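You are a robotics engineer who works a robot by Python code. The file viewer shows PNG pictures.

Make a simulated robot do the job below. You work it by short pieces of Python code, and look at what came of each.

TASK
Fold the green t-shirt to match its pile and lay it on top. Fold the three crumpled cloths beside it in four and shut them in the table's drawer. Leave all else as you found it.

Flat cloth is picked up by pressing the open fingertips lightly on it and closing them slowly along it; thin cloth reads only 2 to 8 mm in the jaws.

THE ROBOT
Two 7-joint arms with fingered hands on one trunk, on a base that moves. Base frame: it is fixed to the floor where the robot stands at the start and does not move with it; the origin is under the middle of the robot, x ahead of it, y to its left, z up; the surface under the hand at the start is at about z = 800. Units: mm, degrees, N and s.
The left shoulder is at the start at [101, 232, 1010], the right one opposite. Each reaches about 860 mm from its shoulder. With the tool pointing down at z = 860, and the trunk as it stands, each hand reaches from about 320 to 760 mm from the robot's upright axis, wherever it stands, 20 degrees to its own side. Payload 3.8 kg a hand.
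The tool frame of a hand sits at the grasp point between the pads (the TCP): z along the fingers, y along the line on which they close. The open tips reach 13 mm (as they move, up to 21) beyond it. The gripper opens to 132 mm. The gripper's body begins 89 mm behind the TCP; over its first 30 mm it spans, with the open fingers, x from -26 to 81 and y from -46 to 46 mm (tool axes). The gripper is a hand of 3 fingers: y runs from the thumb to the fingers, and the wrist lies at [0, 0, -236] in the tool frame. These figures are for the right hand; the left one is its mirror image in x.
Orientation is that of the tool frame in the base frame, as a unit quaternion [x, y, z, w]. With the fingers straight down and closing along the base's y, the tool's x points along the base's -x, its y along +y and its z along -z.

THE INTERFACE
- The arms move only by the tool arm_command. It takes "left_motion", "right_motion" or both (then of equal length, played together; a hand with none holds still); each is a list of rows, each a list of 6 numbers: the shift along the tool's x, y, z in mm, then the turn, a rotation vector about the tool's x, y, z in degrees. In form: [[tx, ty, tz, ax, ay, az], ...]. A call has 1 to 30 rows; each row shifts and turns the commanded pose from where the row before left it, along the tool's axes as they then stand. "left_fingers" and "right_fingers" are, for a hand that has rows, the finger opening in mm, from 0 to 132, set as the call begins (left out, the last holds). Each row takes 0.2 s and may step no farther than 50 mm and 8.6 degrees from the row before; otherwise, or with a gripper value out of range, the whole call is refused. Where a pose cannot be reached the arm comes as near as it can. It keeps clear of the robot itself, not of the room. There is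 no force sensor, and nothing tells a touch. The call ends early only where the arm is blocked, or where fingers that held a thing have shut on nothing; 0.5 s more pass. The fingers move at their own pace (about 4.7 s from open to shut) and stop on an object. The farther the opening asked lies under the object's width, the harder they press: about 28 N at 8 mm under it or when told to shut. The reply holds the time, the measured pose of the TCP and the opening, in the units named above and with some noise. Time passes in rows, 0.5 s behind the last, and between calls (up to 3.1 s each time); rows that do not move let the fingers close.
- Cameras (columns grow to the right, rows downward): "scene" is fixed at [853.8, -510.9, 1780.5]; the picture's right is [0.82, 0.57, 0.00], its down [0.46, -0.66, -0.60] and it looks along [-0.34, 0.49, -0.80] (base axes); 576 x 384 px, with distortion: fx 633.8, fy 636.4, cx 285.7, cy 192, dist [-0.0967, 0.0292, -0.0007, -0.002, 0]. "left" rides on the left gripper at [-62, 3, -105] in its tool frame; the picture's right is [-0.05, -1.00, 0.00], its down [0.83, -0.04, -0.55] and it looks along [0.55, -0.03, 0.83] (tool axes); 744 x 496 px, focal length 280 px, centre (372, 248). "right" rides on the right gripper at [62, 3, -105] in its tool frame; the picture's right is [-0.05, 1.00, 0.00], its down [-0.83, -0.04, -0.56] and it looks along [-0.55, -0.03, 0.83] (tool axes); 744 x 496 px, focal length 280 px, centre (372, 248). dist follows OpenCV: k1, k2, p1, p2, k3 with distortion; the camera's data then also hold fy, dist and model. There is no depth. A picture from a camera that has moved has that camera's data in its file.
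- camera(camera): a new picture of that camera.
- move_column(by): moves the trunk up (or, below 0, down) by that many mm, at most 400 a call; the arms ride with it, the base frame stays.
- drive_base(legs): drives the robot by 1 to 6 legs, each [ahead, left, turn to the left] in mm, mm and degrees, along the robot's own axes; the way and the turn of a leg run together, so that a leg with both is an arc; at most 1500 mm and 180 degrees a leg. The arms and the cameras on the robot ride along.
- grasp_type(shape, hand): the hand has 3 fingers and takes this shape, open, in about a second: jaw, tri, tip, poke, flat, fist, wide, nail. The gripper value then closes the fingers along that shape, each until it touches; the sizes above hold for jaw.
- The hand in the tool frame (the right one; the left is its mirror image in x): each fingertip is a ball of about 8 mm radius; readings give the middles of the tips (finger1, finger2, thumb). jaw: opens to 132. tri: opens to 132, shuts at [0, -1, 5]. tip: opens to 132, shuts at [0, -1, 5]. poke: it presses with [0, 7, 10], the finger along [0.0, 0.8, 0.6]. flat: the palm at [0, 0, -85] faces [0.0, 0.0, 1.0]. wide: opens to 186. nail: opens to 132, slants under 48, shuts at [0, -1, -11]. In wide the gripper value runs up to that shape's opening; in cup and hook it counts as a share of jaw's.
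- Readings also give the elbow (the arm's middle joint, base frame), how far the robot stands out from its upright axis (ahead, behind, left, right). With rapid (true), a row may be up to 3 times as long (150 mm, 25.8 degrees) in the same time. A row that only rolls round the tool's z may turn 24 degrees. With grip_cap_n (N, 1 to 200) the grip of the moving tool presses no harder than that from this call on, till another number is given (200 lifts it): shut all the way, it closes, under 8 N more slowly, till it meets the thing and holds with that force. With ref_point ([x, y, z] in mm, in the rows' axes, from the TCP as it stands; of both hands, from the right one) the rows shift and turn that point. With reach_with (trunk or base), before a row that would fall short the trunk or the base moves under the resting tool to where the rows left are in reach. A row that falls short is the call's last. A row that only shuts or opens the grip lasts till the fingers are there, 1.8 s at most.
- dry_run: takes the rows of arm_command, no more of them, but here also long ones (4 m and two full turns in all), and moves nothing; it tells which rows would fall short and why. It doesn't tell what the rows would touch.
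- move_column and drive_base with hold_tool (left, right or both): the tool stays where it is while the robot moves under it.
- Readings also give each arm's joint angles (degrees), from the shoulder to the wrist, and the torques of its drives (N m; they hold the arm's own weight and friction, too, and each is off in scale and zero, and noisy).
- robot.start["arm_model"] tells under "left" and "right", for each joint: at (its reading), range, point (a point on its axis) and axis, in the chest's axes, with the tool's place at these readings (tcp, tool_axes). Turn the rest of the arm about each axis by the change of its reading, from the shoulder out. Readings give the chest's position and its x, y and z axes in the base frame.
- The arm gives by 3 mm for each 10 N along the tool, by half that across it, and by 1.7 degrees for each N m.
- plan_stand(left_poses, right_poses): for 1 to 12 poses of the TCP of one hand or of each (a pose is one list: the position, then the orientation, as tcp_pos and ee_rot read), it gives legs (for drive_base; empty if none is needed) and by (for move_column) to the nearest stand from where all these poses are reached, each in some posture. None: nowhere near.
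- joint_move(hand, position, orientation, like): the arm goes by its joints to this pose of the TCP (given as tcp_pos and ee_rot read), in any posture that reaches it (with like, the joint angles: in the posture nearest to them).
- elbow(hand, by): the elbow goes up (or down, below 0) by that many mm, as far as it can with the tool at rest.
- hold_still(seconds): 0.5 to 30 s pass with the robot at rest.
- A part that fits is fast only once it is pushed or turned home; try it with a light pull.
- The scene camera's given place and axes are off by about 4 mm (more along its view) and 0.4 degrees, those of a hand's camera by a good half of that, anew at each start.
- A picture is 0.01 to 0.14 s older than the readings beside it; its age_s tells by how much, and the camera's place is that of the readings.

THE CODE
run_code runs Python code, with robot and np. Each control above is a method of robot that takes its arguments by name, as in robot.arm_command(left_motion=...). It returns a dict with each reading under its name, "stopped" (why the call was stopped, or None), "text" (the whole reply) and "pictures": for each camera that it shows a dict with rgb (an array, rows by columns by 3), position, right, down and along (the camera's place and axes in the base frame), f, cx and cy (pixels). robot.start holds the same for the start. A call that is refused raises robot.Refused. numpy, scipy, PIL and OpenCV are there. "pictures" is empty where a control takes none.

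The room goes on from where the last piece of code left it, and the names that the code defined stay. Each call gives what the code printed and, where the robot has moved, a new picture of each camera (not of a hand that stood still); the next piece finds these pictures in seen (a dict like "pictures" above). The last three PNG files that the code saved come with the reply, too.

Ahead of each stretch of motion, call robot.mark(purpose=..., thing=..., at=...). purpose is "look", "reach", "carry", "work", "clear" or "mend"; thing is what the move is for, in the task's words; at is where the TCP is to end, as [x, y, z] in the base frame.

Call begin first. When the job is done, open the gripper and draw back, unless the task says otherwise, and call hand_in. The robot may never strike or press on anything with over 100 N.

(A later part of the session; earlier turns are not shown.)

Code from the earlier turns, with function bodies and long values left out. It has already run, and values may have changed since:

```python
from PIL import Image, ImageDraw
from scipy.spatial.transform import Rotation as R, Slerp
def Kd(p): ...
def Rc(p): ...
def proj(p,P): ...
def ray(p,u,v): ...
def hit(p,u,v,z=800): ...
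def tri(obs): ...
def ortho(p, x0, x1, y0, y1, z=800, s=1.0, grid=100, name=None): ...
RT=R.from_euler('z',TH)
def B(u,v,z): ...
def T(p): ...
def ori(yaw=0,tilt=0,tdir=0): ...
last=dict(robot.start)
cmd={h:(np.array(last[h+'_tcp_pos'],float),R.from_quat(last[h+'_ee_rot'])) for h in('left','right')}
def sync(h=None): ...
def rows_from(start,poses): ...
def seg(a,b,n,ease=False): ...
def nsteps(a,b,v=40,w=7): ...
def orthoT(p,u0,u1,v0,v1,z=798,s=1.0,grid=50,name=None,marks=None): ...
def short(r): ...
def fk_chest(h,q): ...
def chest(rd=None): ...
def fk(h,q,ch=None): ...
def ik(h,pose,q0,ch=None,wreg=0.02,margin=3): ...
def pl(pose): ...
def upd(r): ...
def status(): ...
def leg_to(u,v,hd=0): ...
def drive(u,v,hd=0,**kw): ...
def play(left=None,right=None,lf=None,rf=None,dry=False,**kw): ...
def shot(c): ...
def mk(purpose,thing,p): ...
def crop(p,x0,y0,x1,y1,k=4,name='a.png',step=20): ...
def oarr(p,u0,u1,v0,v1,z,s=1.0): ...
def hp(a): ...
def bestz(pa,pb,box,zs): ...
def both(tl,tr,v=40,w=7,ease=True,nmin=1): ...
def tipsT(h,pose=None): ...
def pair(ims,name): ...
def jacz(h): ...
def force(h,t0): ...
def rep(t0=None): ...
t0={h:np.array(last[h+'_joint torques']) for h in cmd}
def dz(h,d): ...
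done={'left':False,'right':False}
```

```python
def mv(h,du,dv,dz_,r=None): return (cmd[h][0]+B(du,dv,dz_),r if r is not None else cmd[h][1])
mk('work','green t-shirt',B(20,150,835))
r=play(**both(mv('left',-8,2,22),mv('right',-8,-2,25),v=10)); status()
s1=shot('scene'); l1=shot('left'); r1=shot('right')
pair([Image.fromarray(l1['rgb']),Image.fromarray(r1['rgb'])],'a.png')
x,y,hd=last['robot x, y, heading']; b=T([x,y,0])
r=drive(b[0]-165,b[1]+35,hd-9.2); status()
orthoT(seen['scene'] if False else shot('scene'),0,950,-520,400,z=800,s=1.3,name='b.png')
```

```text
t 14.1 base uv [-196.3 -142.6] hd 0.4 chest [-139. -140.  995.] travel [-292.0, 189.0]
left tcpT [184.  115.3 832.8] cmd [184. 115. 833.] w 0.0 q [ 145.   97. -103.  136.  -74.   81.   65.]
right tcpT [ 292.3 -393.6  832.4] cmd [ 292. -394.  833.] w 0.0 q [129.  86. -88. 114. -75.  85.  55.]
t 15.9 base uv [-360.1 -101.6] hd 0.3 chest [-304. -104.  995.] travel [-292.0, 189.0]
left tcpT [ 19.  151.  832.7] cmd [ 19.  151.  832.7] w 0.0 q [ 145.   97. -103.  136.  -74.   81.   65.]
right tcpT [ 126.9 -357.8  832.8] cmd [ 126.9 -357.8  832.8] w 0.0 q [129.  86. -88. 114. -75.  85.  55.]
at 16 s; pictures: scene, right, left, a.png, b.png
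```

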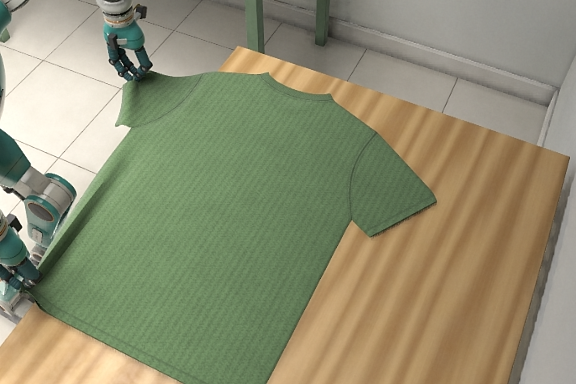

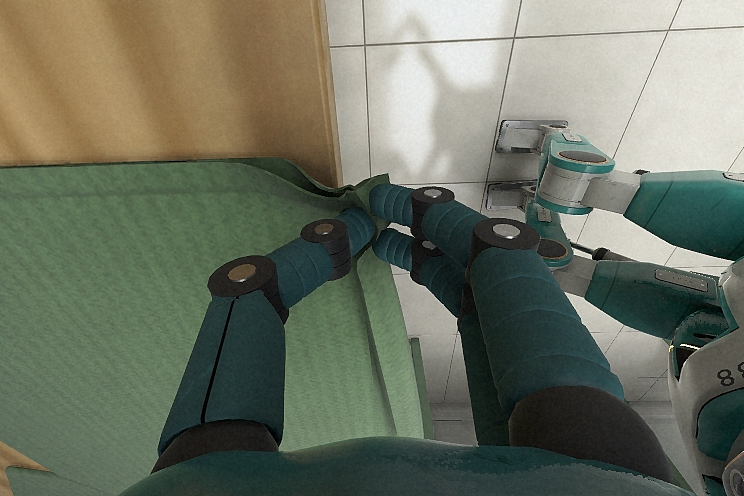

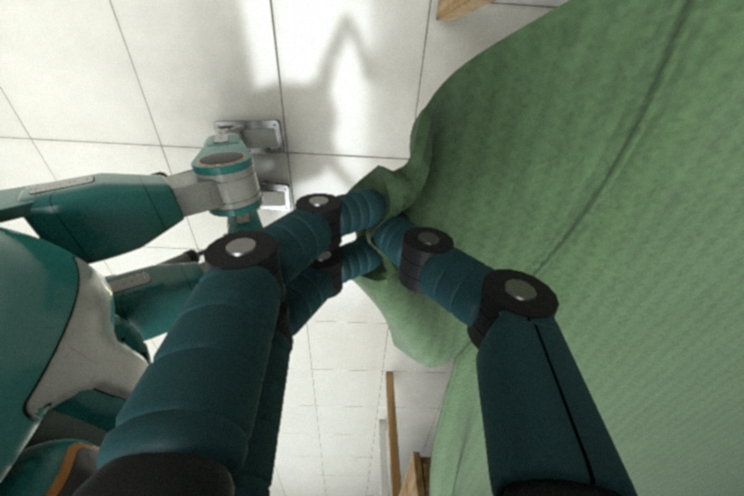

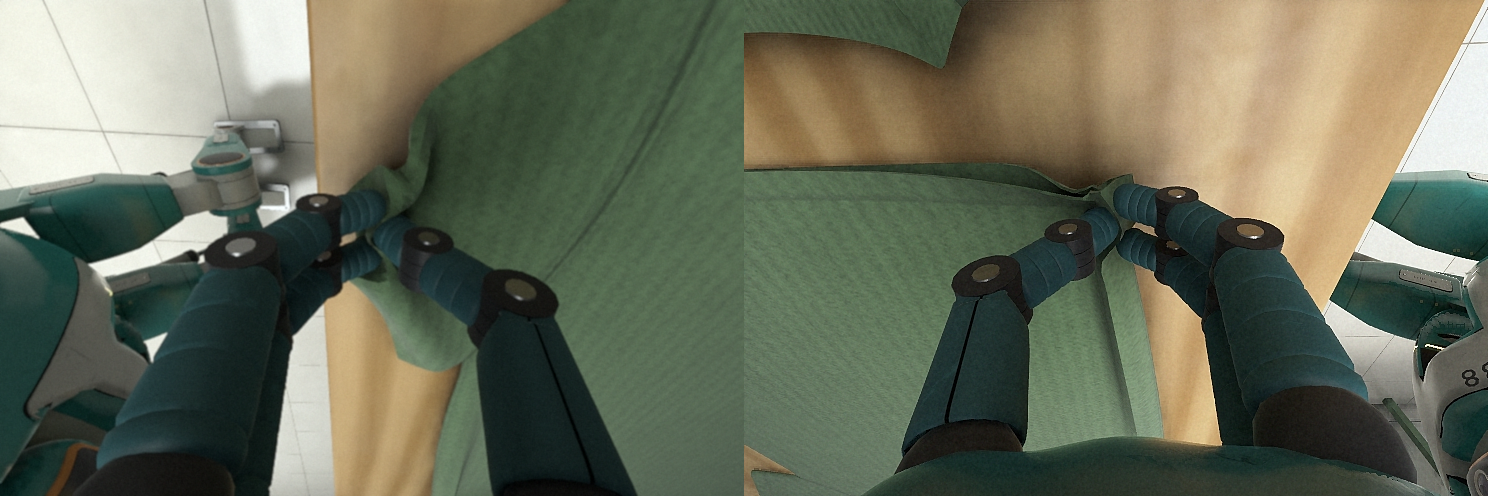

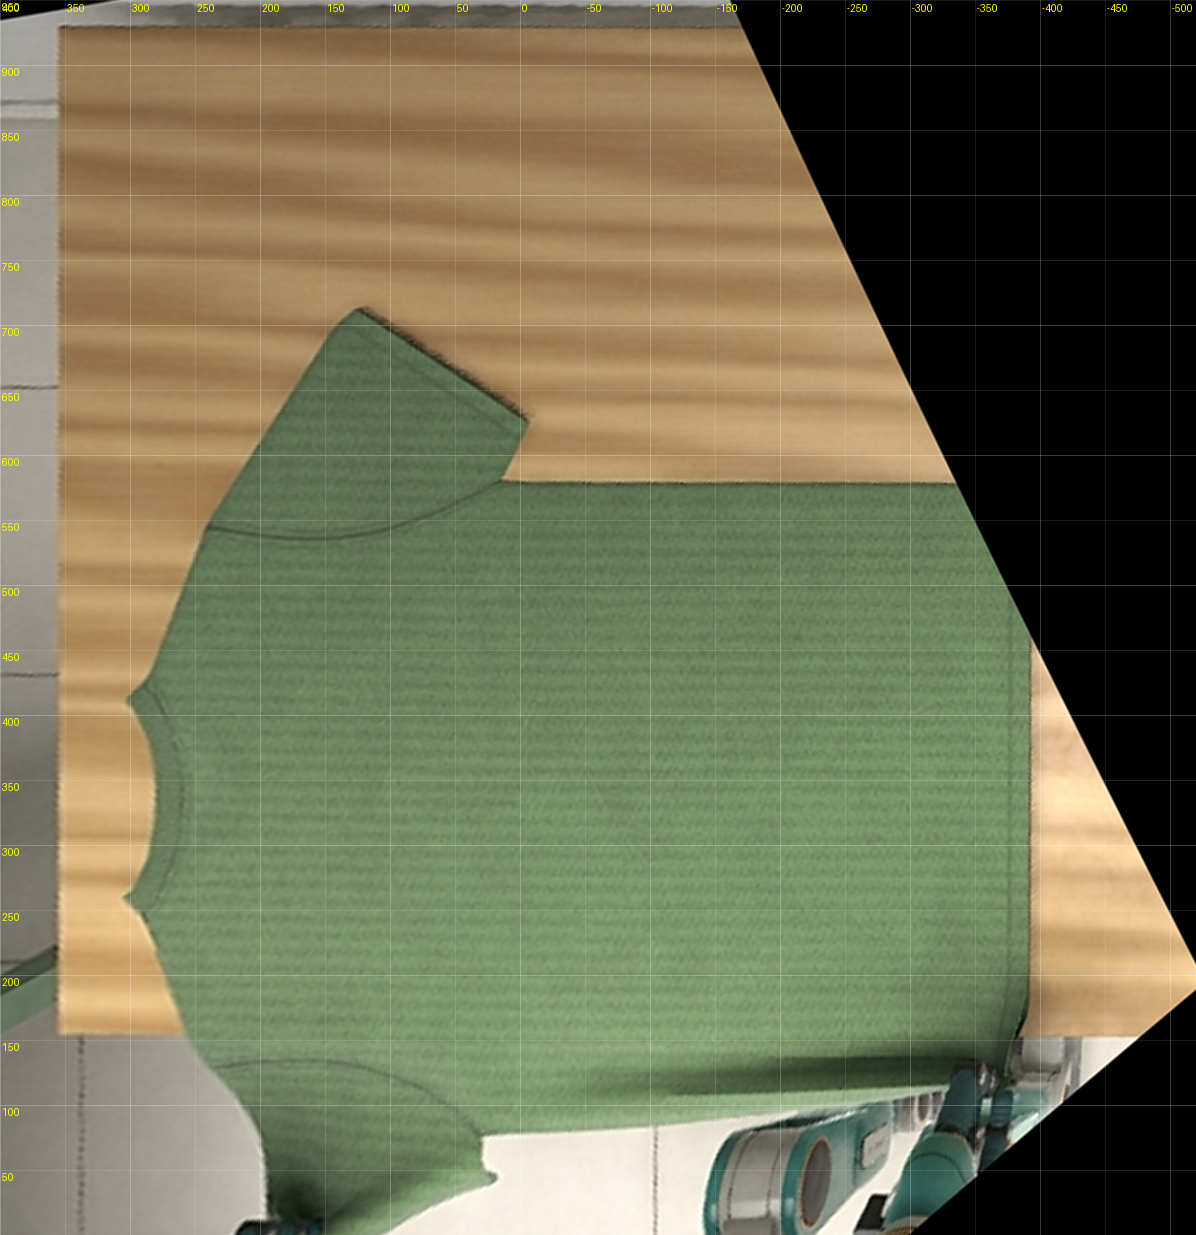

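```python
CH0=(np.array([58.9,1.1,994.9]),R.from_euler('y',32.96,degrees=True))
def chest_at(u,v,hd=0,ch=None):
    c,r=ch or CHrel
    Z=R.from_euler('z',hd+9.2,degrees=True)
    return B(u,v,0)+Z.apply(c),(Z*r).as_matrix()
def rel_chest():
    x,y,hd=last['robot x, y, heading'];Z=R.from_euler('z',-hd,degrees=True);c,A=chest()
    return Z.apply(c-[x,y,0]),Z*R.from_matrix(A)
CHrel=rel_chest();print(CHrel[0],CHrel[1].as_euler('zyx',degrees=True))
def test(h,poses,ch=None,q=None,n=4):
    q=np.array(last[h+'_joint angles'] if q is None else q,float)
    for P in poses:
        a=fk(h,q,ch)[:2]
        for ps in seg(a,P,n): q,e=ik(h,ps,q,ch)
        print(' ',h,np.round(T(P[0])),'q',np.round(q),'err',round(e,1),'elbow',np.round(T(fk(h,q,ch)[2][3])))
    return q
for t in(25,35,45):
    print(t)
    test('left',[(B(367,151,826),ori(90,t,180))],chest_at(-190,-102));test('right',[(B(251,-358,826),ori(90,t,180))],chest_at(-190,-102))
print('far')
test('left',[(B(690,125,812),ori(90)),(B(480,125,960),ori(90)),(B(300,125,826),ori(90,20,0)),(B(300,125,826),ori(90,0,0))],chest_at(-15,-120))
test('right',[(B(555,-368,812),ori(90)),(B(410,-368,826),ori(90,30,0))],chest_at(-15,-120))
test('left',[(B(300,125,826),ori(90,35,0))],chest_at(-200,-120))
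```

```text
[ 55.68002224  -2.93003807 994.7       ] [-0.1400385  32.9486021   0.07536728]
25
  left [367. 151. 826.] q [ 132.   60. -103.   65.  -56.  102.   29.] err 0.0 elbow [ 195.  269. 1079.]
  right [ 251. -358.  826.] q [127.  78. -90. 101. -59.  99.  49.] err 0.0 elbow [ 135. -562. 1074.]
35
  left [367. 151. 826.] q [ 130.   51. -109.   48.  -49.  112.   21.] err 0.0 elbow [ 216.  226. 1062.]
  right [ 251. -358.  826.] q [125.  73. -92.  92. -53. 106.  46.] err 0.0 elbow [ 156. -543. 1063.]
45
  left [367. 151. 826.] q [ 137.   41. -144.   40.  -22.  112.    7.] err 13.7 elbow [ 226.  174. 1073.]
  right [ 251. -358.  826.] q [124.  67. -95.  82. -48. 112.  42.] err 0.0 elbow [ 175. -521. 1053.]
far
  left [690. 125. 812.] q [ 129.   48. -100.   40.  -67.   86.   18.] err 0.0 elbow [ 398.  189. 1055.]
  left [480. 125. 960.] q [152.  82. -96. 102. -63.  97.  50.] err 0.0 elbow [ 272.  334. 1149.]
  left [300. 125. 826.] q [ 167.  100. -126.  141.  -73.   76.   65.] err 72.1 elbow [ 189.  394. 1121.]
  left [300. 125. 826.] q [ 167.   97. -128.  141.  -68.   77.   66.] err 24.3 elbow [ 203.  385. 1132.]
  right [ 555. -368.  812.] q [127.  73. -89.  93. -77.  84.  46.] err 0.0 elbow [ 328. -561. 1072.]
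  right [ 410. -368.  826.] q [  66.   69.   -7.  141. -106.  112.   67.] err 27.5 elbow [ 254. -620.  895.]
  left [300. 125. 826.] q [ 148.   95. -117.  141. -119.   64.   85.] err 0.1 elbow [  42.  382. 1111.]
at 16 s; pictures: none, as the robot has not moved
```

```python
from scipy.interpolate import CubicSpline, PchipInterpolator
def spline(start,wps,n,ts=None,ease=True):
    P=[start]+list(wps); pos=np.array([p[0] for p in P])
    if ts is None:
        d=[max(np.linalg.norm(P[i+1][0]-P[i][0]),4*np.degrees((P[i][1].inv()*P[i+1][1]).magnitude()),1e-3) for i in range(len(P)-1)]
        ts=np.r_[0,np.cumsum(d)]/np.sum(d)
    else: ts=np.r_[0,ts]
    f=PchipInterpolator(ts,T(pos)) ; sl=Slerp(ts,R.concatenate([p[1] for p in P]))
    t=np.arange(1,n+1)/n
    if ease: t=0.55*t+0.45*(0.5-0.5*np.cos(np.pi*t))
    t=np.clip(t,0,1)
    return [(RT.apply(f(x)),sl(x)) for x in t]
def okrows(h,ps,v=49.5,w=8.5):
    r=np.array(rows_from(cmd[h],ps)); return np.linalg.norm(r[:,:3],axis=1).max()<=v and np.linalg.norm(r[:,3:],axis=1).max()<=w
def flow(left=None,right=None,v=45,w=8.4,ts=None,nmin=2,ease=True):
    for n in range(nmin,120):
        m={h:spline(cmd[h],wp,n,ts,ease) for h,wp in(('left',left),('right',right)) if wp}
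        if all(okrows(h,m[h],v,w) for h in m): return m
def W(u,v,z,yaw=90,tilt=0,tdir=0): return (B(u,v,z),ori(yaw,tilt,tdir))
mk('work','green t-shirt',B(362,151,830))
m=flow([W(55,151,895),W(112,151,938,90,5,180)],[W(150,-359,862),W(186,-359,874,90,10,180)],v=25)
r=play(**m); status()
s1=shot('scene')
x,y,hd=last['robot x, y, heading']; b=T([x,y,0])
r=drive(b[0]+180,b[1],hd-9.2,hold_tool='right'); status()
Image.fromarray(s1['rgb']).save('a.png')
```

```text
t 18.2 base uv [-360.5 -101.6] hd 0.3 chest [-305. -104.  995.] travel [-292.0, 189.0]
left tcpT [111.5 150.5 938.1] cmd [112. 151. 938.] w 0.0 q [151.  84. -98. 105. -61.  97.  50.]
right tcpT [ 186.5 -358.9  874.1] cmd [ 186. -359.  874.] w 0.0 q [131.  73. -87.  86. -68.  99.  42.]
t 22.4 base uv [-178.7 -106.2] hd 0.0 chest [-122. -105.  994.] travel [-292.0, 190.0]
left tcpT [294.4 150.2 937.8] cmd [294.4 150.2 937.8] w 0.0 q [151.  84. -98. 105. -61.  97.  50.]
right tcpT [ 189.5 -358.9  873.6] cmd [ 189.5 -358.9  873.6] w 0.0 q [133.  95. -82. 128. -60.  95.  63.]
at 22 s; pictures: scene, right, left, a.png
```

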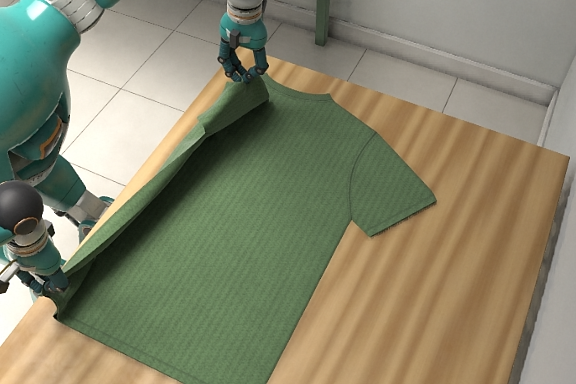

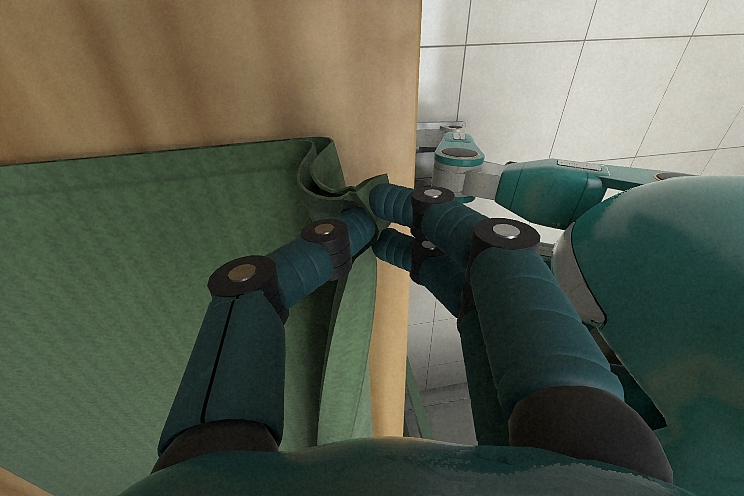

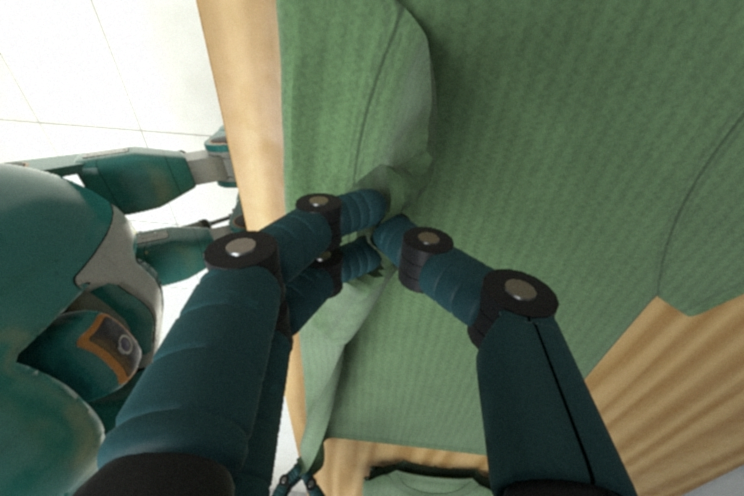

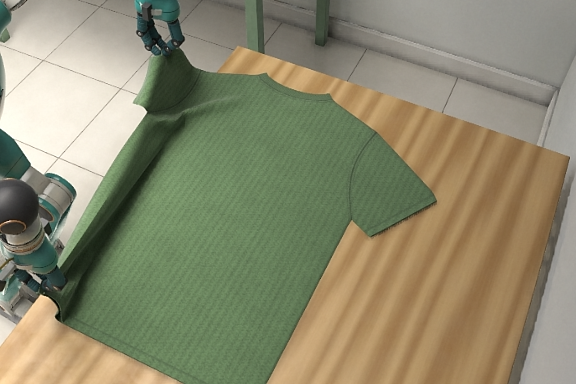

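```python
m=flow([W(338,150,885,90,24,180),W(360,150,831,90,34,180)],[W(230,-359,858,90,28,180),W(250,-359,830,90,40,180)],v=22,w=6)
if play(**m,dry=True):
    r=play(**m); status()
    orthoT(shot('scene'),100,760,-480,380,z=803,s=1.5,name='b.png')
```

```text
dry: every row is in reach
t 24.9 base uv [-178.7 -106.2] hd 0.0 chest [-122. -105.  994.] travel [-292.0, 190.0]
left tcpT [359.3 149.9 831.3] cmd [360. 150. 831.] w 0.0 q [ 130.   57. -102.   60.  -53.  110.   28.]
right tcpT [ 249.4 -358.5  830.4] cmd [ 250. -359.  830.] w 0.0 q [122.  73. -89.  92. -51. 109.  47.]
at 25 s; pictures: scene, right, left, b.png
```

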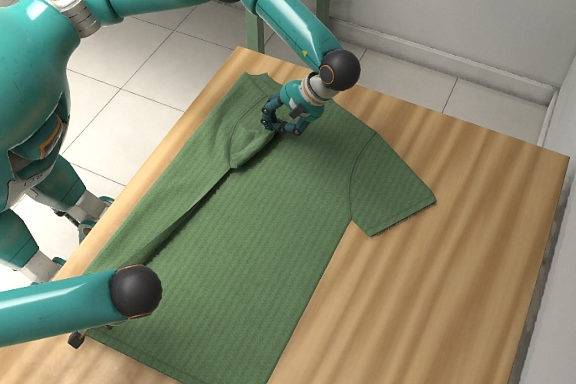

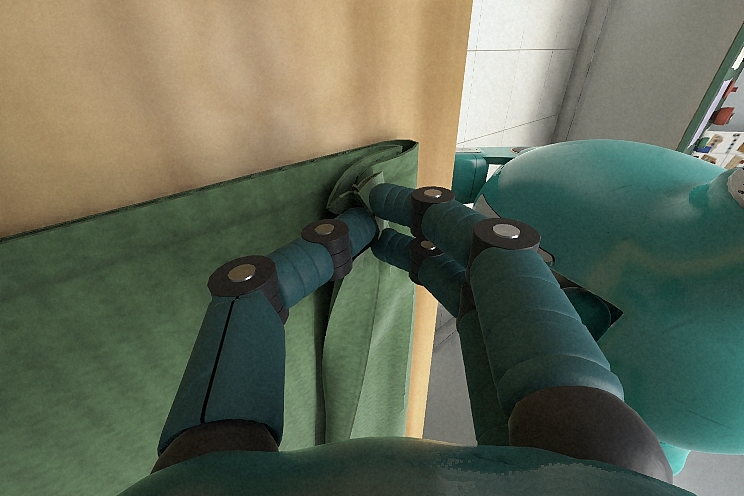

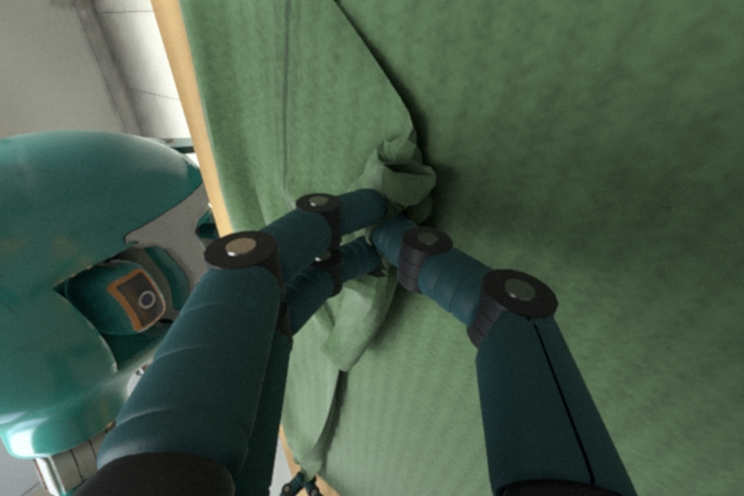

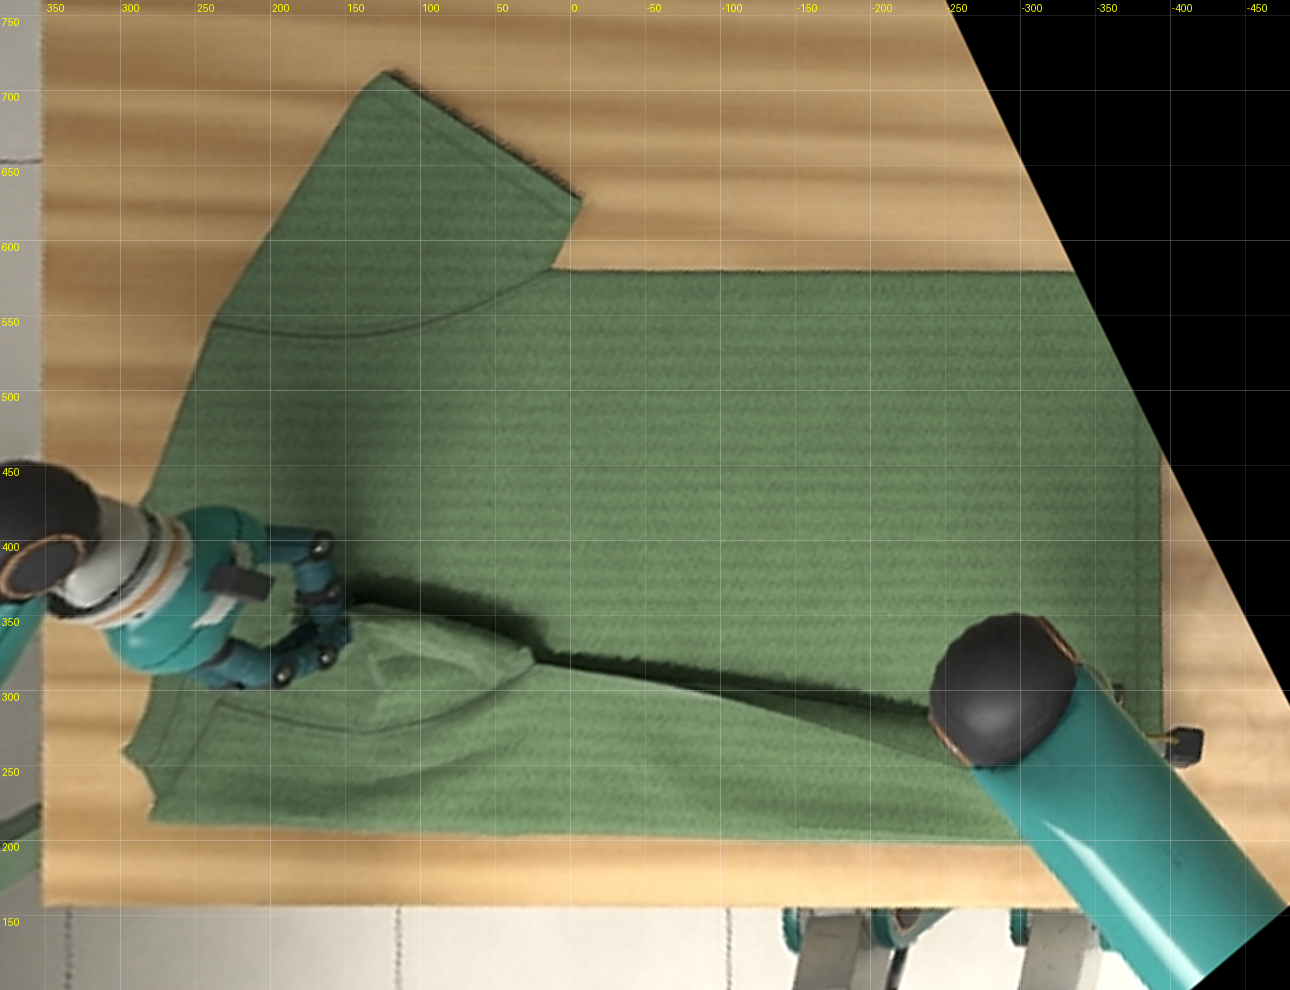

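```python
mk('clear','green t-shirt',B(430,150,900))
l=[W(360,150,833,90,34,180),W(361,150,835,90,34,180),W(363,150,837,90,33,180),W(368,150,838,90,32,180)]
r_=[W(250,-359,832,90,40,180),W(251,-359,834,90,40,180),W(253,-359,836,90,39,180),W(258,-359,837,90,38,180)]
save=dict(cmd); cmd['left']=l[-1]; cmd['right']=r_[-1]
m=flow([W(410,150,842,90,26,180),W(470,140,900,90,8,180)],[W(305,-359,840,90,32,180),W(380,-362,900,90,12,180)],v=25)
cmd.update(save)
m={'left':l+m['left'],'right':r_+m['right']}
if play(**m,dry=True):
    r=play(**m,lf=30,rf=30); status()
    orthoT(shot('scene'),100,760,-480,380,z=803,s=1.5,name='b.png')
```

```text
dry: every row is in reach
t 28.2 base uv [-178.7 -106.2] hd 0.0 chest [-122. -105.  994.] travel [-292.0, 190.0]
left tcpT [469.6 139.9 900.5] cmd [470. 140. 900.] w 30.4 q [ 138.   52. -101.   46.  -62.  101.   21.]
right tcpT [ 378.5 -361.3  900.6] cmd [ 380. -362.  900.] w 30.9 q [132.  70. -85.  78. -67. 105.  40.]
at 28 s; pictures: scene, right, left, b.png
```

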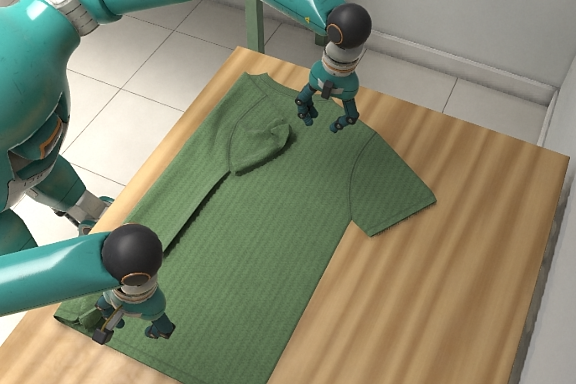

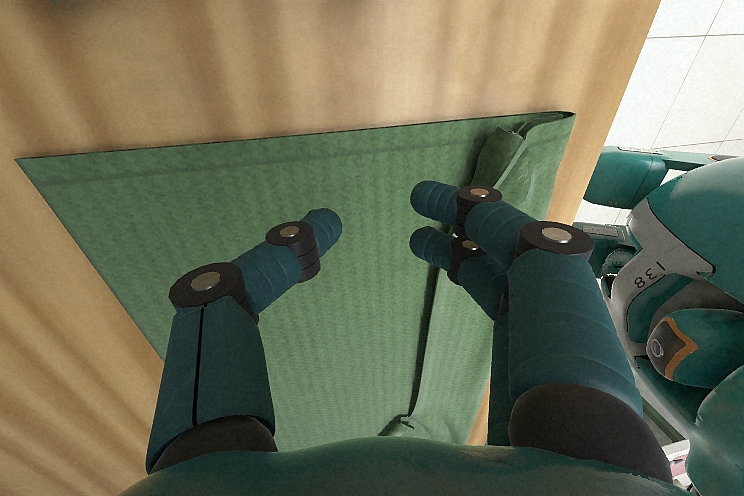

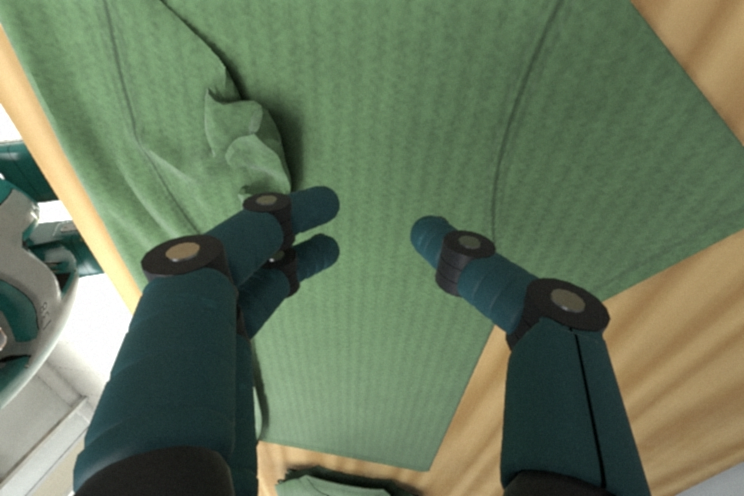

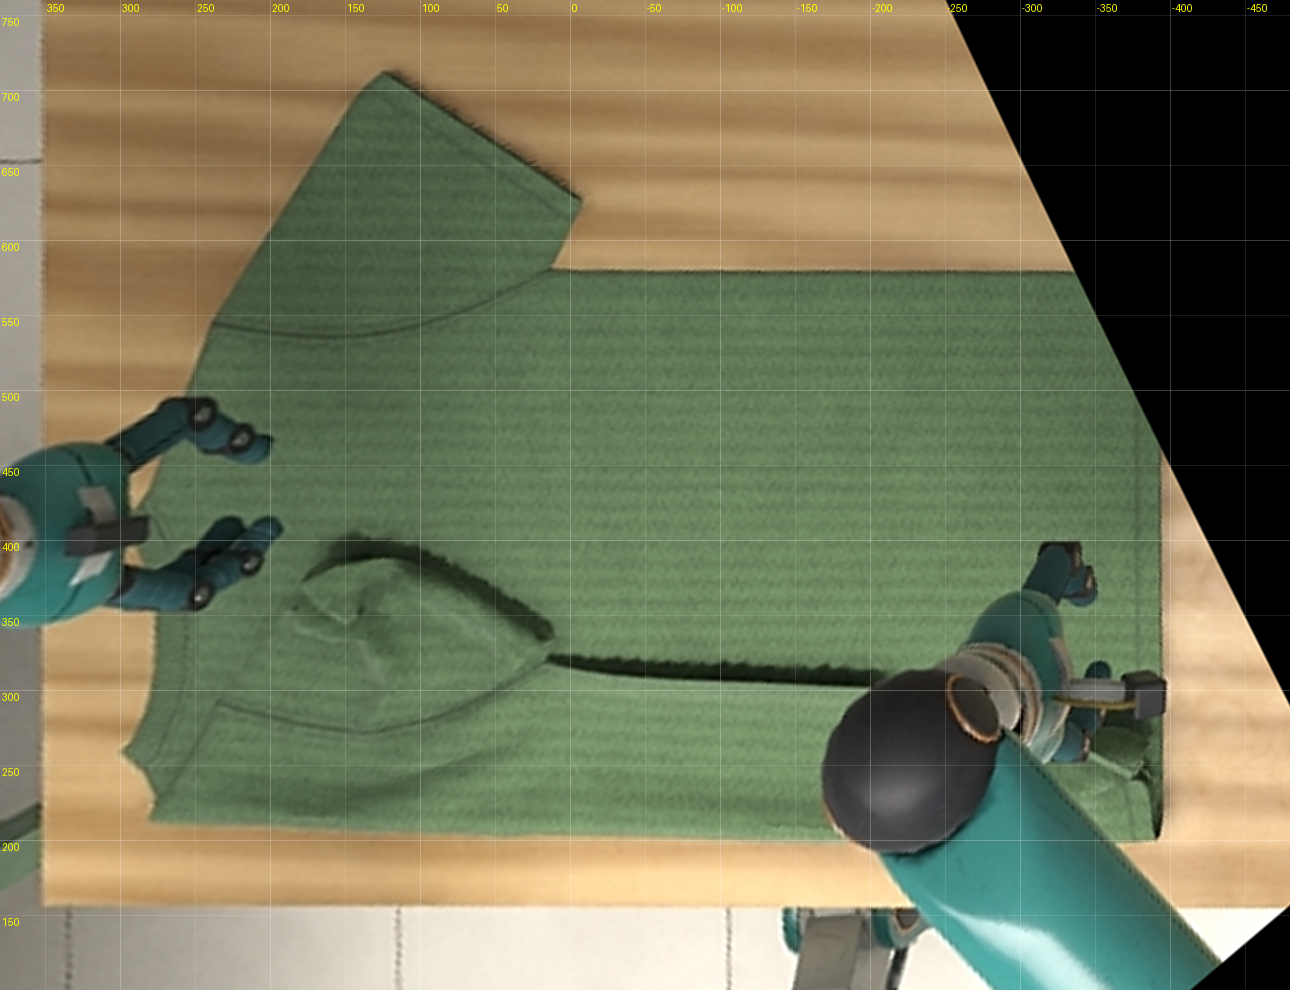

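```python
P3=dict(seen)
pair([crop(P3['left'],100,0,360,240,3,None),crop(P3['right'],420,90,620,250,4,None)],'a.png')
pair([crop(P3['scene'],200,80,330,200,6,None),crop(P3['scene'],40,270,160,370,6,None)],'b.png')
pair([orthoT(P3['left'],200,460,20,300,z=812,s=2.5,grid=20),orthoT(P3['right'],170,350,-420,-260,z=812,s=3.6,grid=20)],'c.png')
```

```text
at 28 s; pictures: a.png, b.png, c.png
```

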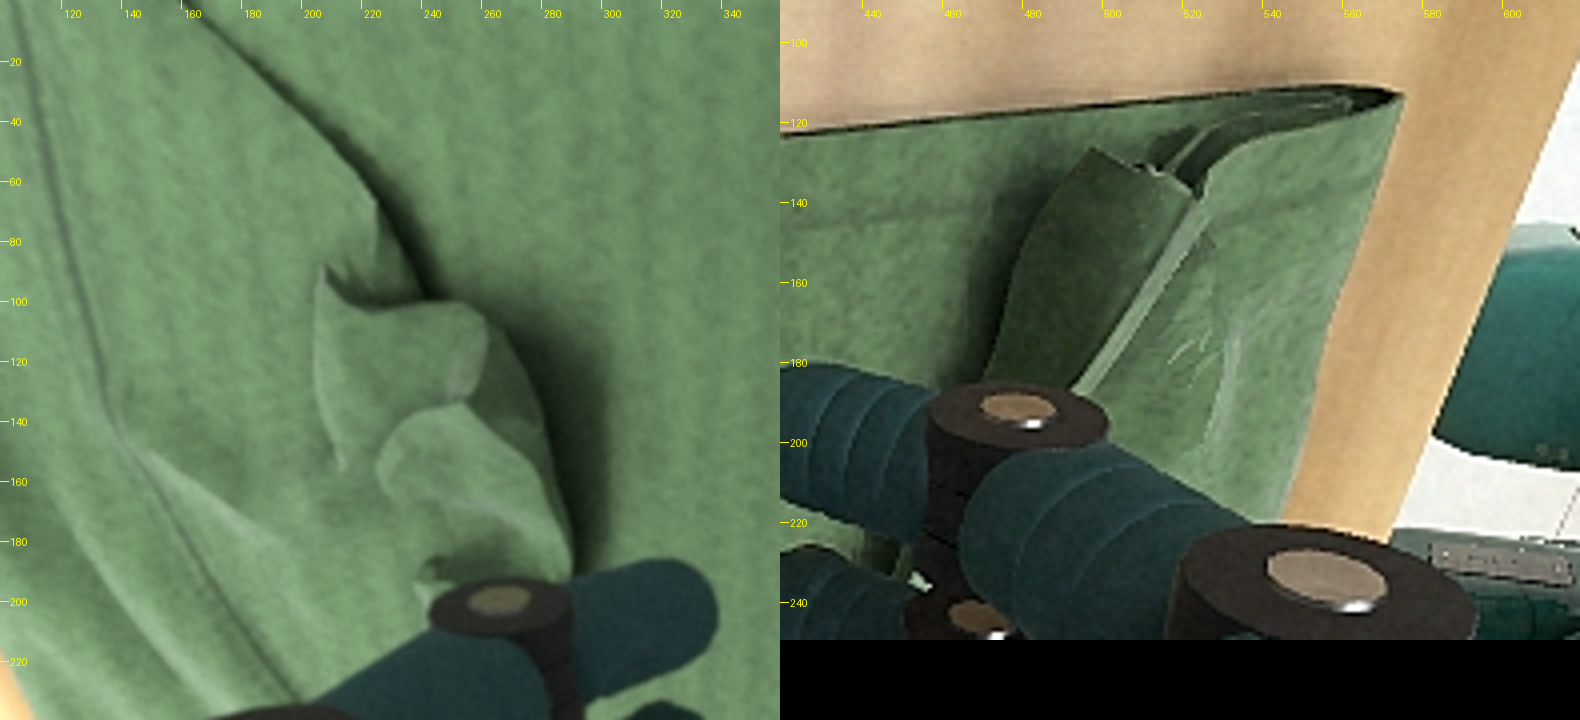

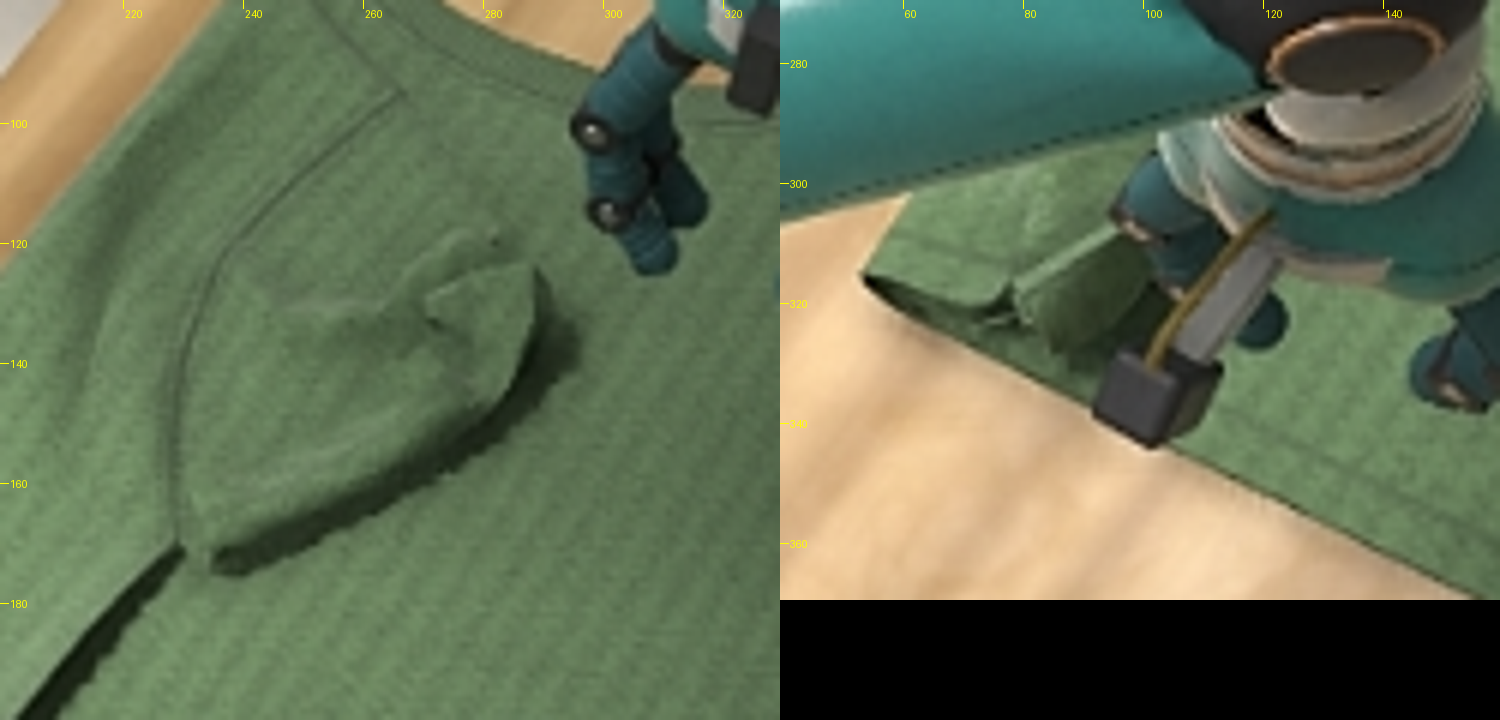

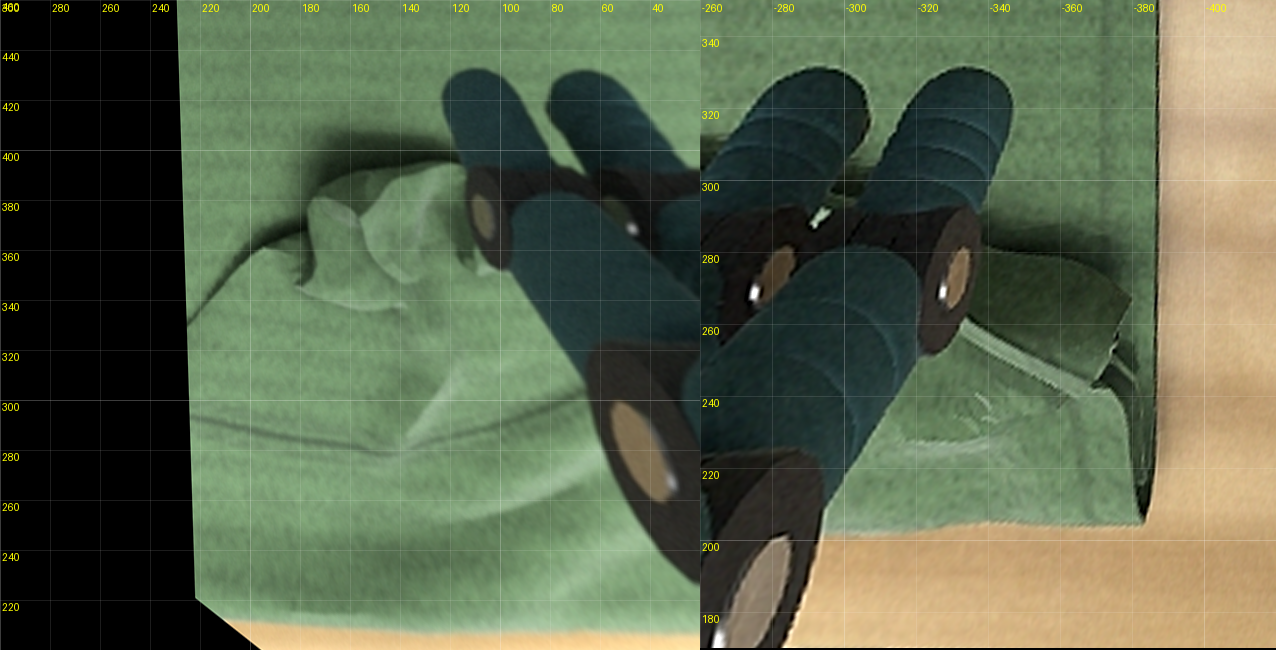

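```python
m=flow([W(375,147,872,90,8,0),W(335,147,840,90,18,0),W(338,147,827,90,18,0)],[W(285,-362,872,90,6,0),W(245,-362,840,90,18,0),W(246,-362,825,90,18,0)],v=35)
l=seg(m['left'][-1],W(452,147,826,90,18,0),8); r_=seg(m['right'][-1],W(326,-362,824,90,18,0),8)
l+=seg(l[-1],W(470,145,870,90,15,0),3); r_+=seg(r_[-1],W(345,-362,868,90,15,0),3)
m={'left':m['left']+l,'right':m['right']+r_}
if play(**m,dry=True):
    mk('work','green t-shirt',B(452,147,826))
    r=play(**m); status()
    orthoT(shot('scene'),100,760,-480,380,z=803,s=1.5,name='b.png')
```

```text
dry: every row is in reach
t 32.1 base uv [-178.7 -106.2] hd 0.0 chest [-122. -105.  994.] travel [-292.0, 190.0]
left tcpT [469.2 145.3 871.2] cmd [470. 145. 870.] w 30.4 q [ 142.   71. -104.   86.  -77.   72.   42.]
right tcpT [ 344.  -361.2  868.4] cmd [ 345. -362.  868.] w 30.8 q [130.  89. -83. 118. -86.  82.  58.]
at 32 s; pictures: scene, right, left, b.png
```

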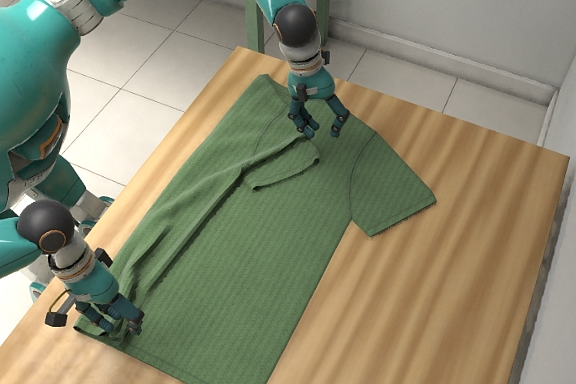

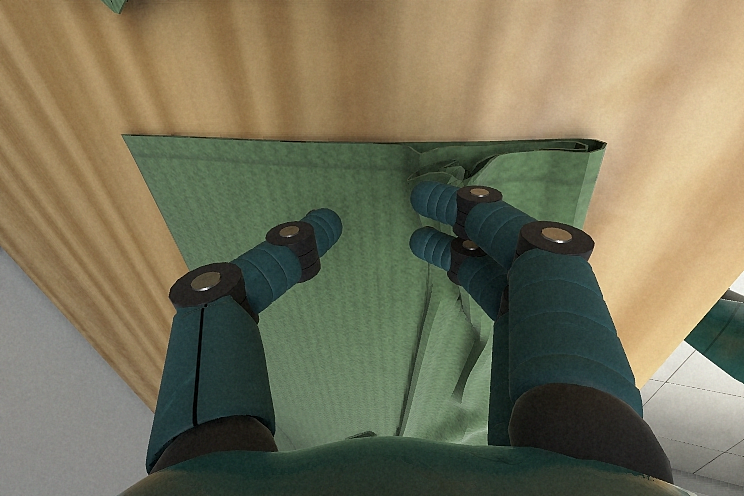

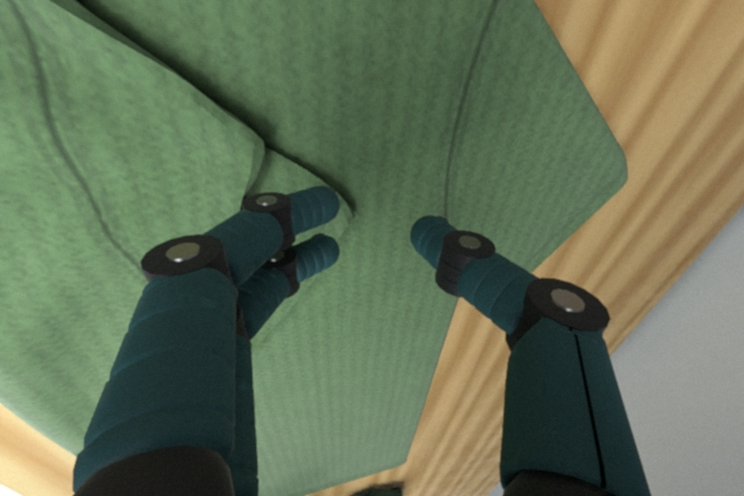

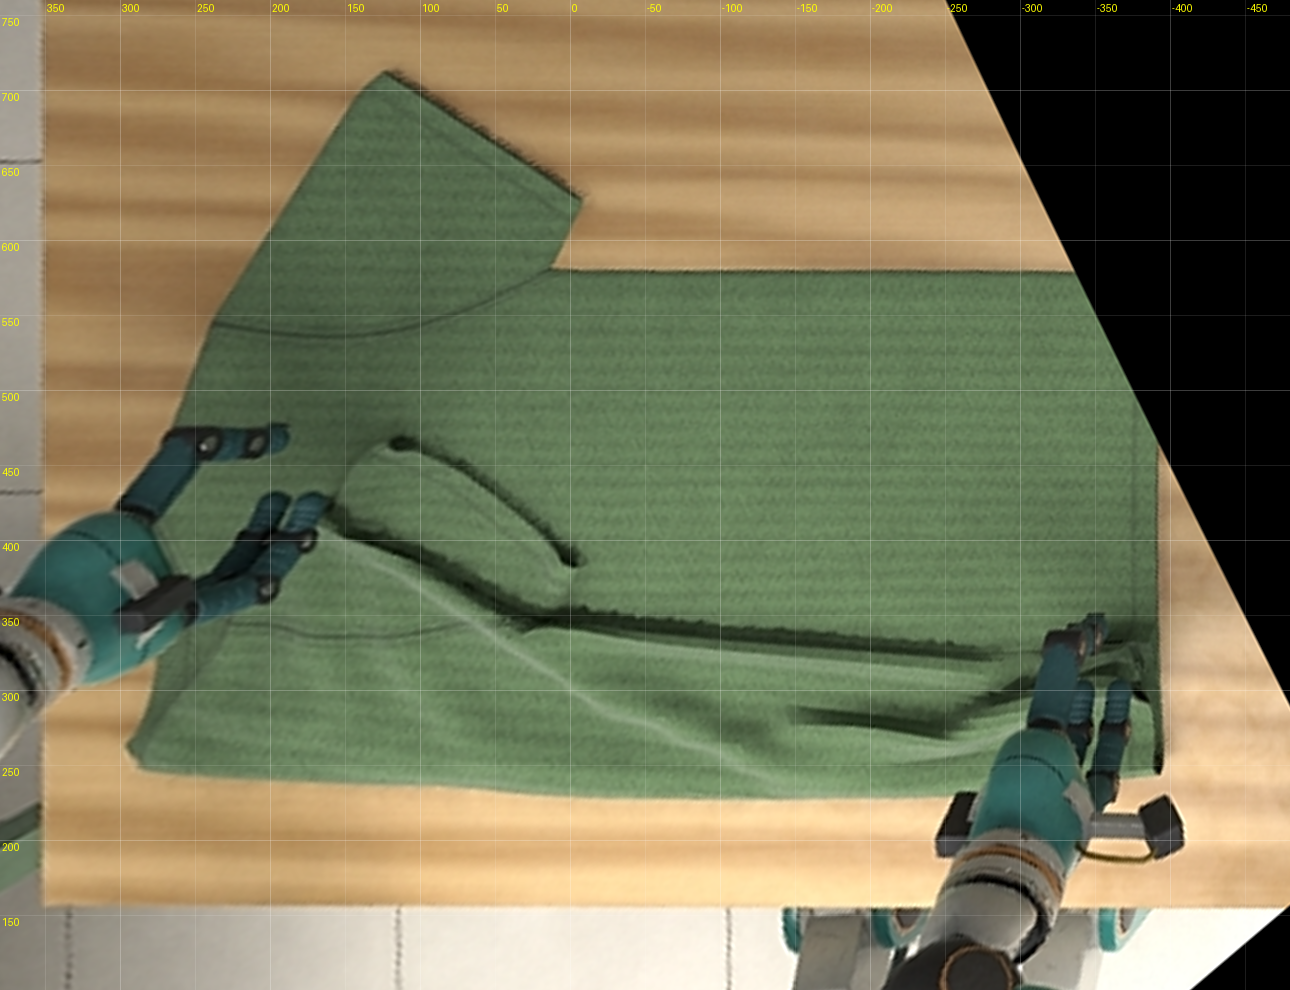

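```python
P4=dict(seen)
pair([crop(P4['left'],160,80,400,320,3,None),crop(P4['right'],380,110,630,300,4,None)],'a.png')
pair([crop(P4['scene'],200,80,340,210,6,None),crop(P4['scene'],50,260,170,370,6,None)],'b.png')
pair([orthoT(P4['left'],300,520,20,260,z=806,s=3,grid=20),orthoT(P4['right'],210,390,-420,-260,z=806,s=3.8,grid=20)],'c.png')
```

```text
at 32 s; pictures: a.png, b.png, c.png
```

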